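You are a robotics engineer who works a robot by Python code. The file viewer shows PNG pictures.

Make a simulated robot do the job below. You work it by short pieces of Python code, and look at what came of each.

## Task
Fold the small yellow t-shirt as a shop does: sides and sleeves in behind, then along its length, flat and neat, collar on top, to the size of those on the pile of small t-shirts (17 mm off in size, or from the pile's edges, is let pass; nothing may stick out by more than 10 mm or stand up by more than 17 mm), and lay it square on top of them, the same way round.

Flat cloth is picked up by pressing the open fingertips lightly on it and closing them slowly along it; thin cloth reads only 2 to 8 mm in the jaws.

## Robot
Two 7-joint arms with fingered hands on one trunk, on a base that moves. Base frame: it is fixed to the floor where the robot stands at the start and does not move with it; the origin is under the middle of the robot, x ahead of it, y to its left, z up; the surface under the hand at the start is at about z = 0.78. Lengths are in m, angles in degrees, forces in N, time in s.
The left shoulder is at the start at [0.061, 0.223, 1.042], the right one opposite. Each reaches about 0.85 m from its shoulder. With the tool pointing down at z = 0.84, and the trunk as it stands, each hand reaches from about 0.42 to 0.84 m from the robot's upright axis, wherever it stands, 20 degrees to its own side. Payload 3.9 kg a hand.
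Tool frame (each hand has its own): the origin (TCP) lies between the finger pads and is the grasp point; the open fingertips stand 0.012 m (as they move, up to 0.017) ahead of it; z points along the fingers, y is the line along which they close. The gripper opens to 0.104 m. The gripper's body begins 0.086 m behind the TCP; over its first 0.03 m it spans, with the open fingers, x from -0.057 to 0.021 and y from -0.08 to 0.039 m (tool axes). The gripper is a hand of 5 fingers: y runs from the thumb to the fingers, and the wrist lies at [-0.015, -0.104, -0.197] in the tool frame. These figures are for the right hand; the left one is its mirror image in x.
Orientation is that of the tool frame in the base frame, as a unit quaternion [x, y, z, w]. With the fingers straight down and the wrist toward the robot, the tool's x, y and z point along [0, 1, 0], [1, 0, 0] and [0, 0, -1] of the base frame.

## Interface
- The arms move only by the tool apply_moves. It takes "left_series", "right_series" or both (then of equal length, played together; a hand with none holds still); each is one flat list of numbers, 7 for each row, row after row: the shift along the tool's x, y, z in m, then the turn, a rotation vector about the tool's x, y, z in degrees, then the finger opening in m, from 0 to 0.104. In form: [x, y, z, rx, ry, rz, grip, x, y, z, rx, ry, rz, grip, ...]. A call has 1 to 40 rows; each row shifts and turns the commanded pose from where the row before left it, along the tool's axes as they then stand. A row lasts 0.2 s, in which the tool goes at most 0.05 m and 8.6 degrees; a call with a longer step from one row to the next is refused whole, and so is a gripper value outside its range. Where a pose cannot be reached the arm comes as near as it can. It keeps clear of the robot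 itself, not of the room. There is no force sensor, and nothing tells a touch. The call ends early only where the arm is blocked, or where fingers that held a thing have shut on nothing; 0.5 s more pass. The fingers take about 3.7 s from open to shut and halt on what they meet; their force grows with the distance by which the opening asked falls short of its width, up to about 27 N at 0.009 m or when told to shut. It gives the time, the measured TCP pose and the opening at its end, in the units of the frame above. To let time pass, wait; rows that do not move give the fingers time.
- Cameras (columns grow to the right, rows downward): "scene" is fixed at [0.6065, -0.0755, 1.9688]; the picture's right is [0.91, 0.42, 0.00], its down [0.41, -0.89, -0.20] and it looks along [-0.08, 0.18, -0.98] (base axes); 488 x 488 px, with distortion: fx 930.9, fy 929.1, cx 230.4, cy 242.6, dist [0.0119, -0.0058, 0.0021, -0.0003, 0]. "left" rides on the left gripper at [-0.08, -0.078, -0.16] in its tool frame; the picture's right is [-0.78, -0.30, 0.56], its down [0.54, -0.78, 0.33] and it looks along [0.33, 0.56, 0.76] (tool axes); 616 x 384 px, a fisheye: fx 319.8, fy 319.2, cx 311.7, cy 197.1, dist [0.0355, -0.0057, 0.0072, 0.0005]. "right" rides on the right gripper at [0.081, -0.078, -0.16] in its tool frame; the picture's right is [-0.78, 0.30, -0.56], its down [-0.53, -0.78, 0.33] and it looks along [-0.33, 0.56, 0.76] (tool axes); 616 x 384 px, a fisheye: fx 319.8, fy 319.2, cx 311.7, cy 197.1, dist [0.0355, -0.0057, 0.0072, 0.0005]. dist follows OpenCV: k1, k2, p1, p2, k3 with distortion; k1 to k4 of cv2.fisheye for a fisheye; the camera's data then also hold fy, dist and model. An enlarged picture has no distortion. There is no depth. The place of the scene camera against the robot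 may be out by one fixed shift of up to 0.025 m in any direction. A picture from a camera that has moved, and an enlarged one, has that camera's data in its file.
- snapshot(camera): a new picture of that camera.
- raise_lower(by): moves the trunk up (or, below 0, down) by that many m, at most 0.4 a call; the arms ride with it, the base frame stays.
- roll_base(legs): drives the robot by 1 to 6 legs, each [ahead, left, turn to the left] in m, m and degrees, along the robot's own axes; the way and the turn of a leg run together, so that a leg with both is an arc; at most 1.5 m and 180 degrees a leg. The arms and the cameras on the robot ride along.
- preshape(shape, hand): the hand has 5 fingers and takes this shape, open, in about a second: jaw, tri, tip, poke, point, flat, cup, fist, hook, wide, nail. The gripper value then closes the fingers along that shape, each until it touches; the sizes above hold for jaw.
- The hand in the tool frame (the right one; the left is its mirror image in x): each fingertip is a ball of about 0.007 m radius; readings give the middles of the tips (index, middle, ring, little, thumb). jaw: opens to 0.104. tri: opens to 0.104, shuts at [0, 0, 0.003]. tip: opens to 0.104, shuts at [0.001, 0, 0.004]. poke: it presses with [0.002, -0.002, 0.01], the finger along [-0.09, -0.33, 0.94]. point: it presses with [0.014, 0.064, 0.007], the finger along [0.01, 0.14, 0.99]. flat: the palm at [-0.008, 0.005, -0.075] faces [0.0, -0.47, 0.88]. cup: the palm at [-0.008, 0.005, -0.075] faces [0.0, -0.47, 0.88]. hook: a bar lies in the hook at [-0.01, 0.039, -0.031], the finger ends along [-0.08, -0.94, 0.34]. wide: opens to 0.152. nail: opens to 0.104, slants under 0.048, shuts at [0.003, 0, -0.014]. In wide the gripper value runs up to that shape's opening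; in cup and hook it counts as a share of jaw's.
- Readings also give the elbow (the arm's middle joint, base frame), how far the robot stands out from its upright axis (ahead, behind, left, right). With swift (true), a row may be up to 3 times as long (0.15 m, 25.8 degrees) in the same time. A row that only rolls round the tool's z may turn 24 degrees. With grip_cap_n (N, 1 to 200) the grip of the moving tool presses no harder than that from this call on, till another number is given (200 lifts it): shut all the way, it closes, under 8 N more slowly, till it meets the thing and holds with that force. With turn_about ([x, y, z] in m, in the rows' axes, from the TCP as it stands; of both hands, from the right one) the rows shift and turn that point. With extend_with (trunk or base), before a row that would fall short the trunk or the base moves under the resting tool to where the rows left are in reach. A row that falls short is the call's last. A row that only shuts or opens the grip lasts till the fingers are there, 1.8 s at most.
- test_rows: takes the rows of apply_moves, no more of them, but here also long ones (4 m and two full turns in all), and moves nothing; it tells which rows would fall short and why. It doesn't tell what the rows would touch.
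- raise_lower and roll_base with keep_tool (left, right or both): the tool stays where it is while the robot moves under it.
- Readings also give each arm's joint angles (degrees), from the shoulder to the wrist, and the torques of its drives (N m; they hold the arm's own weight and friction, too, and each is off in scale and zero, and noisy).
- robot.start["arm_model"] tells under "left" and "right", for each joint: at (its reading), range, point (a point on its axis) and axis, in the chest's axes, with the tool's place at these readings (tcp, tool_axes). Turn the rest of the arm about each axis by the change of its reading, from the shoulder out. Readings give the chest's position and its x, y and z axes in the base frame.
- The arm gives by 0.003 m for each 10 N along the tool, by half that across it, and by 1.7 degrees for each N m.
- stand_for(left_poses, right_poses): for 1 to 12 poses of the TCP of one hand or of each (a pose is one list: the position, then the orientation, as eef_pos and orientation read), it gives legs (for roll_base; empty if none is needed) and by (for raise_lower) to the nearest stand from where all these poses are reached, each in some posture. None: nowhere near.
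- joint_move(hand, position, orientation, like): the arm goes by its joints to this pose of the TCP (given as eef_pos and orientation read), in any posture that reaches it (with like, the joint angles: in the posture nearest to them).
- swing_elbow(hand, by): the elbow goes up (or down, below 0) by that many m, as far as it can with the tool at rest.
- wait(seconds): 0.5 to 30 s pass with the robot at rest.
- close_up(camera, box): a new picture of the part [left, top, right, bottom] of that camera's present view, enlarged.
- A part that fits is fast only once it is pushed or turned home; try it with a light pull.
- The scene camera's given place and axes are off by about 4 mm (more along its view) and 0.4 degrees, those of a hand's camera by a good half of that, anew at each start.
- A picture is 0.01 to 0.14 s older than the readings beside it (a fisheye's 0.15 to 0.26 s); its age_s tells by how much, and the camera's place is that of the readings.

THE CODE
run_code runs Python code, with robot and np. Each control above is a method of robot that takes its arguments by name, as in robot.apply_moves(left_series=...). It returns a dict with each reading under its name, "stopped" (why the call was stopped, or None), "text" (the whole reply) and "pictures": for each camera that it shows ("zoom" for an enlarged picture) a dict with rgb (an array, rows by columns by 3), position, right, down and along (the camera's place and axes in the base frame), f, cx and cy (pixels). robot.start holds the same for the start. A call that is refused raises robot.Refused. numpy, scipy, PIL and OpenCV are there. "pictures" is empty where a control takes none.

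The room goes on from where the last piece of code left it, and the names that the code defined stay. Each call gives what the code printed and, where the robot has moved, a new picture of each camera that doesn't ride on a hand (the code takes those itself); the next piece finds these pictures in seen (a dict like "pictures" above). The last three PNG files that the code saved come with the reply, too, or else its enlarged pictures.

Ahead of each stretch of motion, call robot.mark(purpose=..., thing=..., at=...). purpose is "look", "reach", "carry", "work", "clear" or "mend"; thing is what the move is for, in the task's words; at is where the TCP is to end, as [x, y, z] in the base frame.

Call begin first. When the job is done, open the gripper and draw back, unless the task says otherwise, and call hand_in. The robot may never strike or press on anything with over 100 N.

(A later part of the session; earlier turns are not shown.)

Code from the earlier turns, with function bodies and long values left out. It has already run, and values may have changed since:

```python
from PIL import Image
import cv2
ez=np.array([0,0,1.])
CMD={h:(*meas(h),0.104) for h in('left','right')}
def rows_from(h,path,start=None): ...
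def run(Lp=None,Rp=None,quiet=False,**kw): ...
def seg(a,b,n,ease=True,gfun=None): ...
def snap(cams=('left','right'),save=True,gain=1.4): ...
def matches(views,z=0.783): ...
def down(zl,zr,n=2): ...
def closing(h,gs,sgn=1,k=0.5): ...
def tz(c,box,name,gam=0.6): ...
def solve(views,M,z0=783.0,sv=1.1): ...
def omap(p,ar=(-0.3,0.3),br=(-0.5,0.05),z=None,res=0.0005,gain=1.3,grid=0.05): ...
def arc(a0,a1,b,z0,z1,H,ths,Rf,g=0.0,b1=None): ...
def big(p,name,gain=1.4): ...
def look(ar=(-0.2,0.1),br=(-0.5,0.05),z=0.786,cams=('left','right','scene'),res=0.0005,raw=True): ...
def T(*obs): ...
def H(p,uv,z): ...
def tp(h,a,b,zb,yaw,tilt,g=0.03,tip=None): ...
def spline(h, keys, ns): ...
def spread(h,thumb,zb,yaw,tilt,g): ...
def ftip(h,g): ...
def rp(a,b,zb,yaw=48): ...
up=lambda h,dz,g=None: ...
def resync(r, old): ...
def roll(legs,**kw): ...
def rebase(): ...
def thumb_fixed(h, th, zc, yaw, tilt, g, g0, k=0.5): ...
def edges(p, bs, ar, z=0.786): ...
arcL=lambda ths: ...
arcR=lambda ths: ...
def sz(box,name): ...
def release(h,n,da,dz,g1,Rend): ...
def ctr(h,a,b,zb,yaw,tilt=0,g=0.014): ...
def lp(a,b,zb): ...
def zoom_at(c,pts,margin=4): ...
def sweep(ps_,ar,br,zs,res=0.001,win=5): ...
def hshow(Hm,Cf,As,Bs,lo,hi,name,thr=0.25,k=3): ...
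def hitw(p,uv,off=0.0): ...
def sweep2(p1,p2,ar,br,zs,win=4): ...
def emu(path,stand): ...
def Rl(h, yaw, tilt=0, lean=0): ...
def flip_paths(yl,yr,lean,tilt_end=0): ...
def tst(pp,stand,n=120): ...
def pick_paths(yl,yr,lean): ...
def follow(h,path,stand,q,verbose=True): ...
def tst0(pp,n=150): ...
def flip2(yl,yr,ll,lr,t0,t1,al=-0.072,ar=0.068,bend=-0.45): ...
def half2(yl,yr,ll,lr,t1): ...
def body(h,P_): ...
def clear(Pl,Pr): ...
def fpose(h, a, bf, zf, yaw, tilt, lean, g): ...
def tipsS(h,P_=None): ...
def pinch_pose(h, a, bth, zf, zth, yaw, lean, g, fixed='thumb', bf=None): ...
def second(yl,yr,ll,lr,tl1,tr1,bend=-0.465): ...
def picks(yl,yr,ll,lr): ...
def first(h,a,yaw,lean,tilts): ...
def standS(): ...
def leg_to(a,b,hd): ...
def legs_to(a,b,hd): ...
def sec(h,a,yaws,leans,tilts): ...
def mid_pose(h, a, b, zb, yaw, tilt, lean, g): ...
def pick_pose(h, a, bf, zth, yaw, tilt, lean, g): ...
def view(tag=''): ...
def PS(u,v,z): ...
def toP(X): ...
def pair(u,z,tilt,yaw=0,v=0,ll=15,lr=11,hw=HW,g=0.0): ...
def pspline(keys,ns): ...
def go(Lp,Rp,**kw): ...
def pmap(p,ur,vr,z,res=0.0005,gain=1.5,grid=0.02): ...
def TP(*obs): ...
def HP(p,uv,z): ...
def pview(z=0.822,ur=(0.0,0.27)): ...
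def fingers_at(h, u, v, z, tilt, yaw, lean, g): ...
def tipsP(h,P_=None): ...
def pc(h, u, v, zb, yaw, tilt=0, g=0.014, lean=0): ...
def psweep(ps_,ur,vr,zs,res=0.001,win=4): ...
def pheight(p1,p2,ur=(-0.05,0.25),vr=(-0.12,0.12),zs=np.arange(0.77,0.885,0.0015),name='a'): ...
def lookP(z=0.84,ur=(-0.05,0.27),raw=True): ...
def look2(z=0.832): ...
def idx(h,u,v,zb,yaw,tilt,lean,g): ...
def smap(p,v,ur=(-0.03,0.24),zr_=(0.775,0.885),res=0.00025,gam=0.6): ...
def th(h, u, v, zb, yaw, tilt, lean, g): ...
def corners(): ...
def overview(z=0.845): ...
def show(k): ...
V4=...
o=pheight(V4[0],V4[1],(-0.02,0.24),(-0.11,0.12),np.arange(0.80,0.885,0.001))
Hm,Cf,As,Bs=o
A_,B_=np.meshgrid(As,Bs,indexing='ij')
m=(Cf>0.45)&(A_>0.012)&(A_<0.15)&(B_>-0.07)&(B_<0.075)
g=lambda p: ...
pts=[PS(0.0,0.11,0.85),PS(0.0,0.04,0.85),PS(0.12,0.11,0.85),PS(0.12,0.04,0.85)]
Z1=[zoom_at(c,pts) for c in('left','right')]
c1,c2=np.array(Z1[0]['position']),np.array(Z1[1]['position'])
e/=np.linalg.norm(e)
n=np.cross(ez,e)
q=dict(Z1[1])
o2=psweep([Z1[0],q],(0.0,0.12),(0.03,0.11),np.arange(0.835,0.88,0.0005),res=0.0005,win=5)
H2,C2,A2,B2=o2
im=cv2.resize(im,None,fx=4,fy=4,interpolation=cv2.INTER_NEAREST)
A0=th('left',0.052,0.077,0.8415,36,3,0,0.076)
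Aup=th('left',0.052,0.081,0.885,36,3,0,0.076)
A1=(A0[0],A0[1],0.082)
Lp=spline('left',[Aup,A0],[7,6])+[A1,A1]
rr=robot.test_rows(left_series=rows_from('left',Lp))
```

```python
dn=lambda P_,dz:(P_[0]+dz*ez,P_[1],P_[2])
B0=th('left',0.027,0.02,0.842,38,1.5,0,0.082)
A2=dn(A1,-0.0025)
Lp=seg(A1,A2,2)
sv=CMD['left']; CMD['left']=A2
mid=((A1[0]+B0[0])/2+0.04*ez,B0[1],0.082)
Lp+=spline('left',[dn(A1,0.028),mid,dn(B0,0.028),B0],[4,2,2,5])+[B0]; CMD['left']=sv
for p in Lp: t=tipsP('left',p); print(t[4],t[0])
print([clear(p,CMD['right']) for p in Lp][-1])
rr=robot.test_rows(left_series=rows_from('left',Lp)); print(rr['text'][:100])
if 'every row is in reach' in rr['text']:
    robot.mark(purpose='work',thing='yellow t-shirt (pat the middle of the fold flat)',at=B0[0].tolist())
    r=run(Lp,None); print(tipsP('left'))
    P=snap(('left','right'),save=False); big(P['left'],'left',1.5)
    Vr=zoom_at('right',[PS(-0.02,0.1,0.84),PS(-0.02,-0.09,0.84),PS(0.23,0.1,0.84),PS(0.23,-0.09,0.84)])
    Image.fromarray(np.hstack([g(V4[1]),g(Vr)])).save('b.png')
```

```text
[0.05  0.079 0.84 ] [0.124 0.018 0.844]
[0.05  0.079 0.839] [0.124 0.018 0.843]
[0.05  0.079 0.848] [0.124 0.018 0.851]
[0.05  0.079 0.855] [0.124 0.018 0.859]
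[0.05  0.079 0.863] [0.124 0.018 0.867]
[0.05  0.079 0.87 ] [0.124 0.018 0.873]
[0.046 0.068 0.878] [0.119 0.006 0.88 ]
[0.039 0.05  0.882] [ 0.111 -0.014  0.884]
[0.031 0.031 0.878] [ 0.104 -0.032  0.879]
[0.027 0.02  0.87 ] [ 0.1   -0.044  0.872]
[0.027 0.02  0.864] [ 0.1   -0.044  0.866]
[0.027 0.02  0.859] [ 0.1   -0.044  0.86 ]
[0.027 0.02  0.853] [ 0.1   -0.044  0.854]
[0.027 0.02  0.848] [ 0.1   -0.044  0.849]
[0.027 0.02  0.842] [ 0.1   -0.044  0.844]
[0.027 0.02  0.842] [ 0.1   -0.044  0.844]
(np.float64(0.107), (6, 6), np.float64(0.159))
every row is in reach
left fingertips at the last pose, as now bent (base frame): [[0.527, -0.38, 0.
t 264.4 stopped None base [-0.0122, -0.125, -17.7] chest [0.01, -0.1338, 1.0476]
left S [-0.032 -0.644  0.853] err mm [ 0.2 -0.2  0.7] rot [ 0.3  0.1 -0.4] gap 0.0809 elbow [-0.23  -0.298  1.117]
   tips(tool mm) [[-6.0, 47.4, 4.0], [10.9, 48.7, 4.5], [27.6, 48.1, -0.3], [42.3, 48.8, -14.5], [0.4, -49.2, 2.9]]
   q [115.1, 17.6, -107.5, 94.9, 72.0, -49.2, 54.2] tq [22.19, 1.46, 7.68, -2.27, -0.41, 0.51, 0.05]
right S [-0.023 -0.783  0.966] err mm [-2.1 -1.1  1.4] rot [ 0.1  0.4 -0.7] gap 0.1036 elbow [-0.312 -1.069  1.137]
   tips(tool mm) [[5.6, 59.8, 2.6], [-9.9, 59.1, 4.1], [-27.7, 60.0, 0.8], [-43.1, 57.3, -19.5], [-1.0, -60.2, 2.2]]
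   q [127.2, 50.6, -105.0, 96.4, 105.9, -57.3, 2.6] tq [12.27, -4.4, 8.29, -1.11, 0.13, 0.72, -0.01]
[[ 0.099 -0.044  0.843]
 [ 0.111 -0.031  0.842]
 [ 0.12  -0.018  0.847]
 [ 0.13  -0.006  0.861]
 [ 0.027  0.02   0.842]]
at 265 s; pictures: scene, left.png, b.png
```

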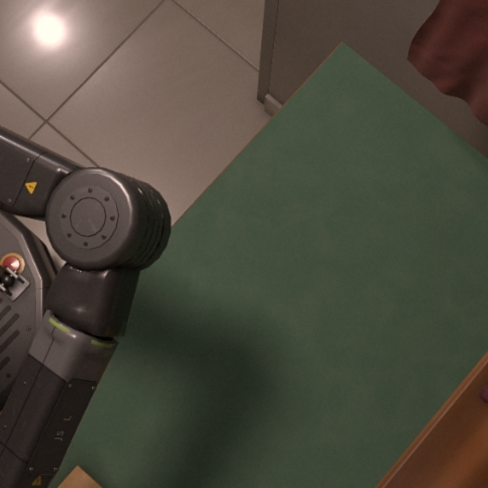

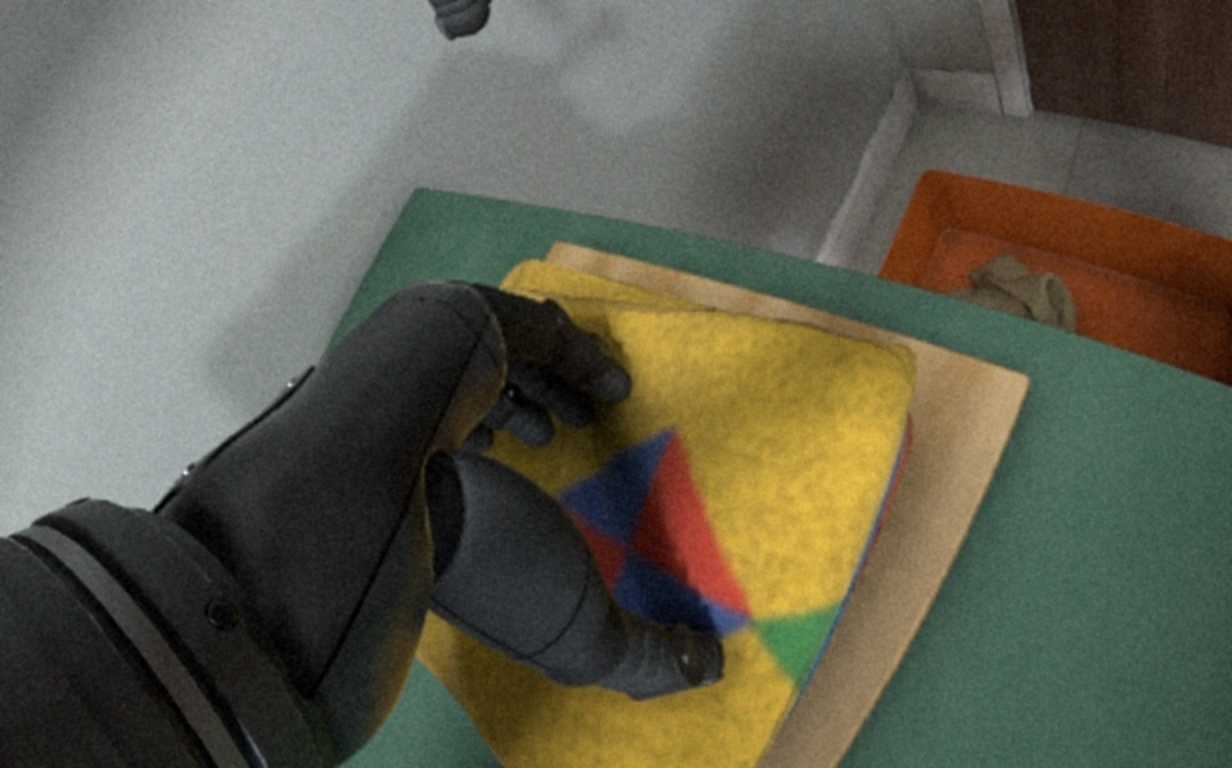

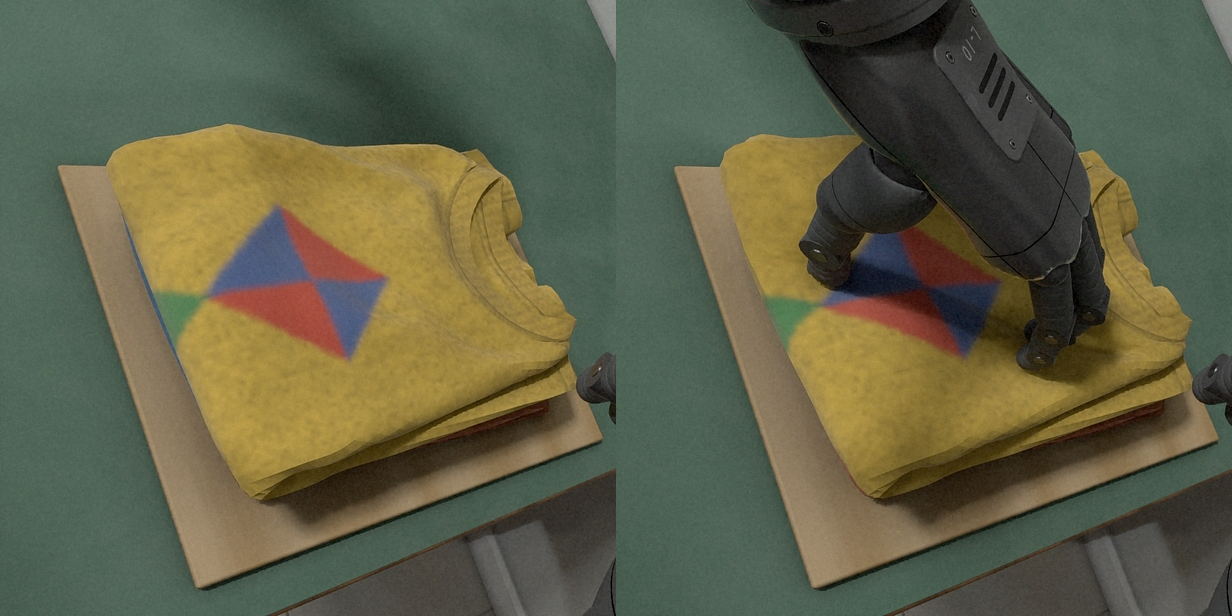

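```python
B1=dn(B0,-0.002)
Lp=[B1]
sv=CMD['left']; CMD['left']=B1
ZL=pc('left',0.06,0.165,0.96,38,0,0.104)
mid=(B0[0]*0.75+ZL[0]*0.25+0.045*ez,ZL[1],0.104)
Lp+=spline('left',[dn(B0,0.03),mid,ZL],[4,3,7]); CMD['left']=sv
for p in Lp: t=tipsP('left',p); print(t[4],t[0],p[2])
rr=robot.test_rows(left_series=rows_from('left',Lp)); print(rr['text'][:60],min(clear(p,CMD['right'])[0] for p in Lp))
if 'every row is in reach' in rr['text']:
    robot.mark(purpose='clear',thing='yellow t-shirt',at=ZL[0].tolist())
    r=run(Lp,None)
    P,V5=overview(0.848)
    o=pheight(V5[0],V5[1],(-0.02,0.24),(-0.11,0.12),np.arange(0.80,0.885,0.001))
    Hm,Cf,As,Bs=o; m=(Cf>0.45)&(A_>0.012)&(A_<0.15)&(B_>-0.07)&(B_<0.075); print(np.percentile(Hm[m],[5,25,50,75,90,95,98]))
    Image.fromarray(np.hstack([g(V5[0]),g(V5[1])])).save('c.png')
```

```text
[0.027 0.02  0.84 ] [ 0.1   -0.044  0.842] 0.082
[0.027 0.02  0.846] [ 0.1   -0.044  0.847] 0.082
[0.027 0.02  0.853] [ 0.1   -0.044  0.854] 0.082
[0.027 0.02  0.862] [ 0.1   -0.044  0.863] 0.082
[0.027 0.02  0.872] [ 0.1   -0.044  0.874] 0.082
[0.018 0.035 0.887] [ 0.108 -0.043  0.887] 0.104
[0.017 0.052 0.904] [ 0.107 -0.025  0.904] 0.104
[0.017 0.07  0.918] [ 0.106 -0.007  0.917] 0.104
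[0.016 0.086 0.927] [0.106 0.009 0.926] 0.104
[0.015 0.103 0.936] [0.105 0.026 0.935] 0.104
[0.015 0.121 0.944] [0.105 0.044 0.943] 0.104
[0.014 0.14  0.951] [0.104 0.062 0.95 ] 0.104
[0.013 0.159 0.956] [0.103 0.082 0.955] 0.104
[0.013 0.179 0.96 ] [0.102 0.102 0.959] 0.104
[0.012 0.2   0.961] [0.102 0.123 0.96 ] 0.104
every row is in reach
left fingertips at the last pose, as n 0.088
t 268.4 stopped None base [-0.0122, -0.125, -17.7] chest [0.0108, -0.1332, 1.0458]
left S [-0.055 -0.472  0.97 ] err mm [-0.4  0.1  0.5] rot [ 0.  -0.1 -0.3] gap 0.1014 elbow [-0.322 -0.164  1.146]
   tips(tool mm) [[-6.8, 58.6, 2.6], [11.7, 59.3, 3.5], [27.5, 59.2, 1.1], [43.9, 56.5, -18.8], [-0.4, -60.3, 1.2]]
   q [127.4, 45.1, -101.6, 104.2, 94.0, -59.2, 27.3] tq [20.35, -2.71, 9.22, -3.58, -0.2, 0.74, 0.07]
right S [-0.023 -0.782  0.966] err mm [-1.9 -0.3  1.6] rot [ 0.1  0.4 -0.7] gap 0.1036 elbow [-0.312 -1.069  1.136]
   tips(tool mm) [[5.6, 59.8, 2.6], [-9.9, 59.1, 4.1], [-27.7, 60.0, 0.8], [-43.1, 57.3, -19.5], [-1.0, -60.2, 2.2]]
   q [127.5, 50.6, -104.9, 96.4, 106.1, -57.6, 2.6] tq [12.89, -4.63, 8.19, -0.98, 0.09, 0.72, 0.09]
shift (np.float32(0.6003336), np.float64(-0.002))
[0.848 0.851 0.853 0.855 0.857 0.859 0.859]
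at 268 s; pictures: scene, b.png, a.png, c.png
```

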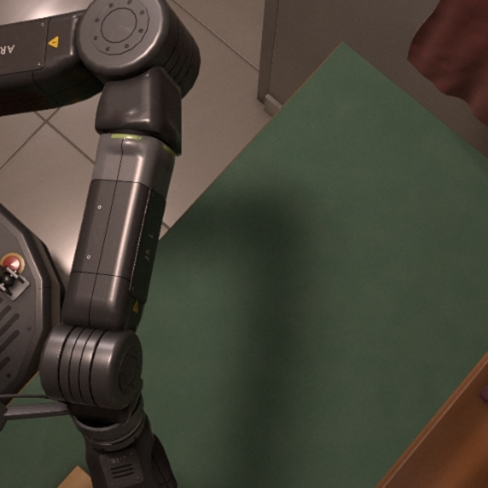

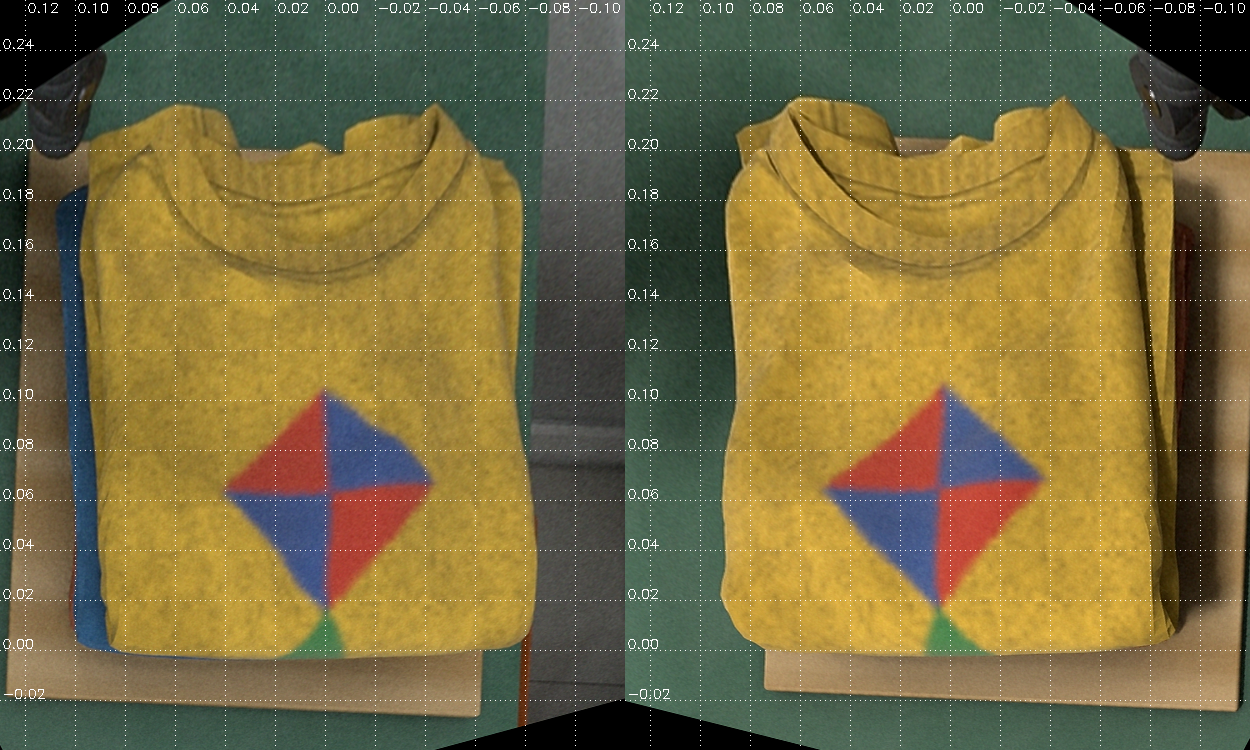

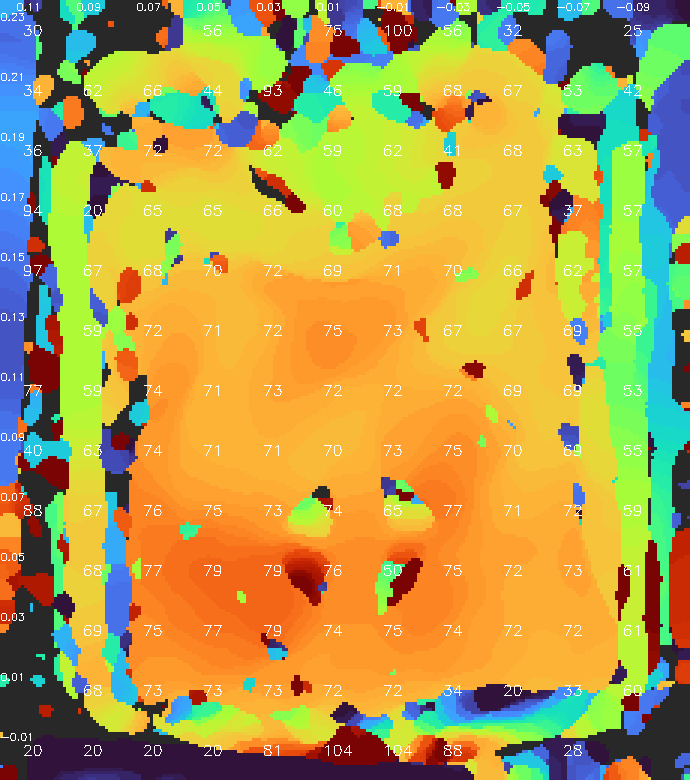

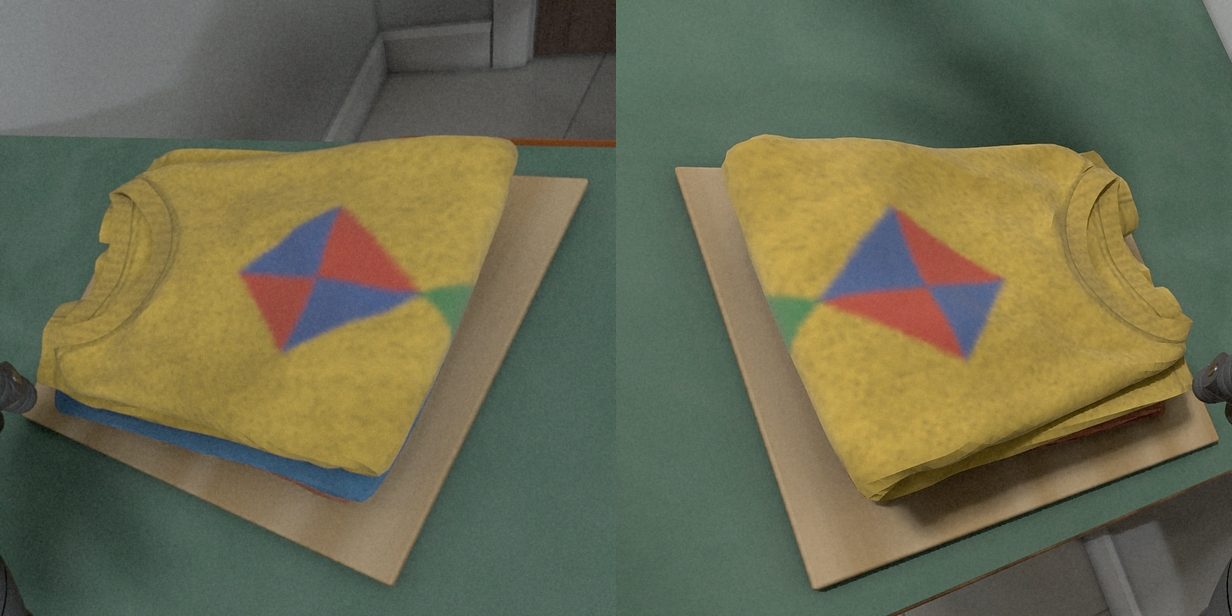

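```python
P,V6=overview(0.848)
def true_uv(cam,u,v,z,z0=0.848):
    c=toP(np.array(V6[cam]['position'])); k=(c[2]-z)/(c[2]-z0); return np.round(c[:2]+(np.array([u,v])-c[:2])*k,4)
print('yellow left edge ',true_uv(0,0.02,0.089,0.84),true_uv(0,0.16,0.098,0.836))
print('blue left edge   ',true_uv(0,0.02,0.100,0.818),true_uv(0,0.17,0.107,0.818))
print('yellow right edge',true_uv(1,0.03,-0.091,0.834),true_uv(1,0.17,-0.089,0.834))
print('red right edge   ',true_uv(1,0.16,-0.096,0.797))
print('top half right edge at shoulder',true_uv(1,0.18,-0.070,0.845))
print('fold edge',true_uv(0,-0.003,0.0,0.84),'collar tip',true_uv(1,0.221,-0.045,0.85))
print(tipsP('left'),tipsP('right'))
```

```text
yellow left edge  [0.022 0.087] [0.169 0.096]
blue left edge    [0.028 0.095] [0.194 0.103]
yellow right edge [ 0.034 -0.089] [ 0.181 -0.087]
red right edge    [ 0.199 -0.089]
top half right edge at shoulder [ 0.182 -0.069]
fold edge [-0.002 -0.004] collar tip [ 0.219 -0.046]
[[0.101 0.122 0.961]
 [0.112 0.137 0.96 ]
 [0.122 0.149 0.962]
 [0.13  0.164 0.982]
 [0.01  0.2   0.962]] [[ 0.105 -0.107  0.957]
 [ 0.114 -0.119  0.955]
 [ 0.126 -0.133  0.958]
 [ 0.134 -0.146  0.979]
 [ 0.015 -0.187  0.957]]
at 268 s; pictures: left.png, right.png, b.png
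```

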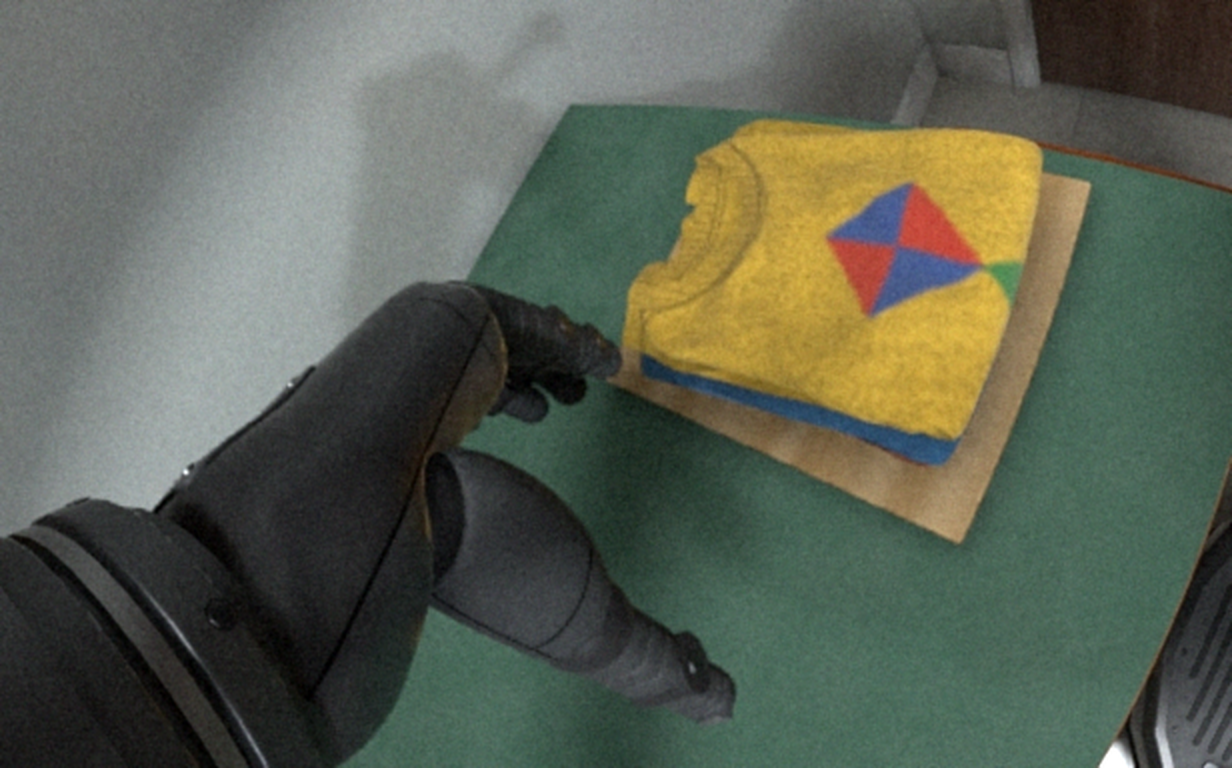

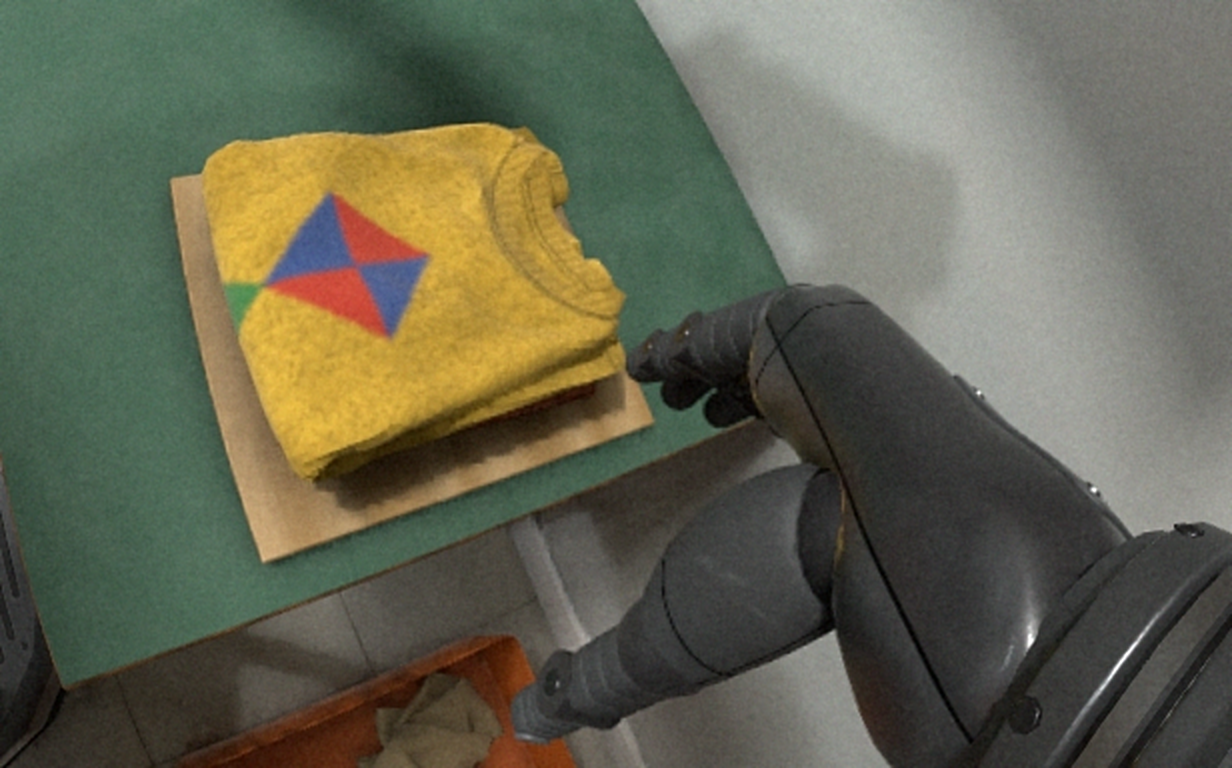

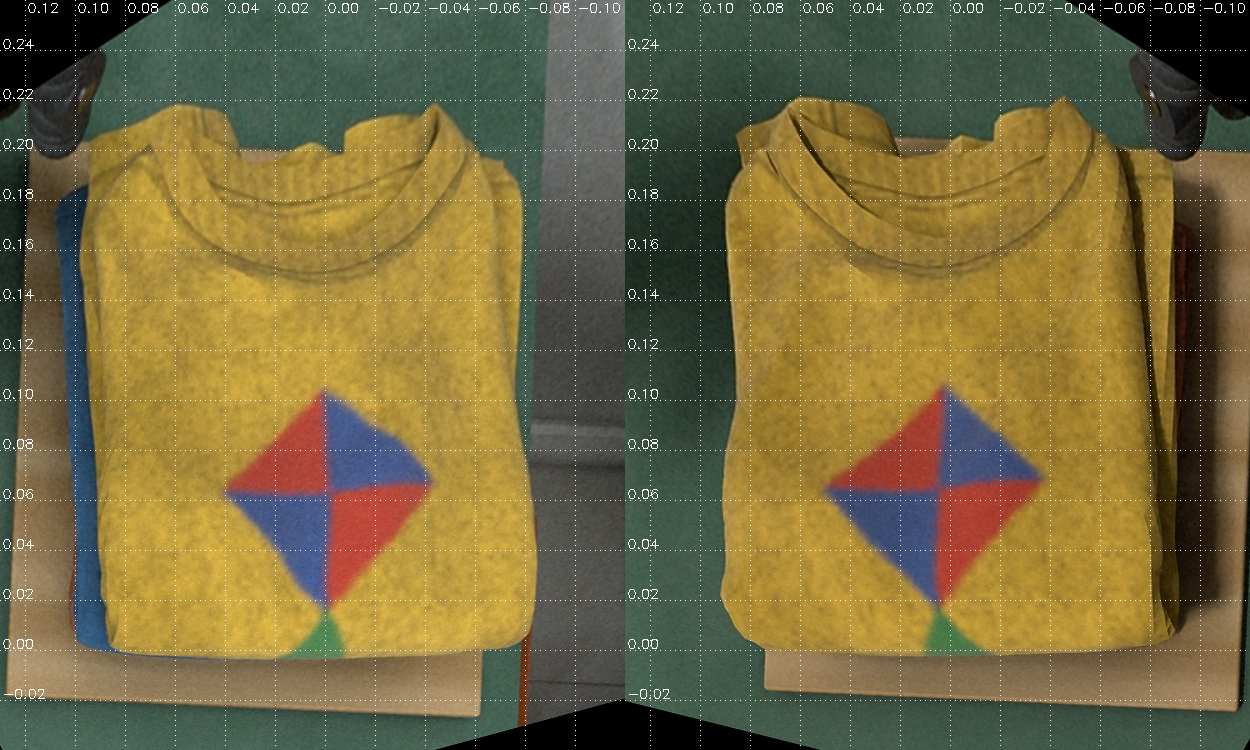

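Request:
hand_in()

```text
Handed in.
```

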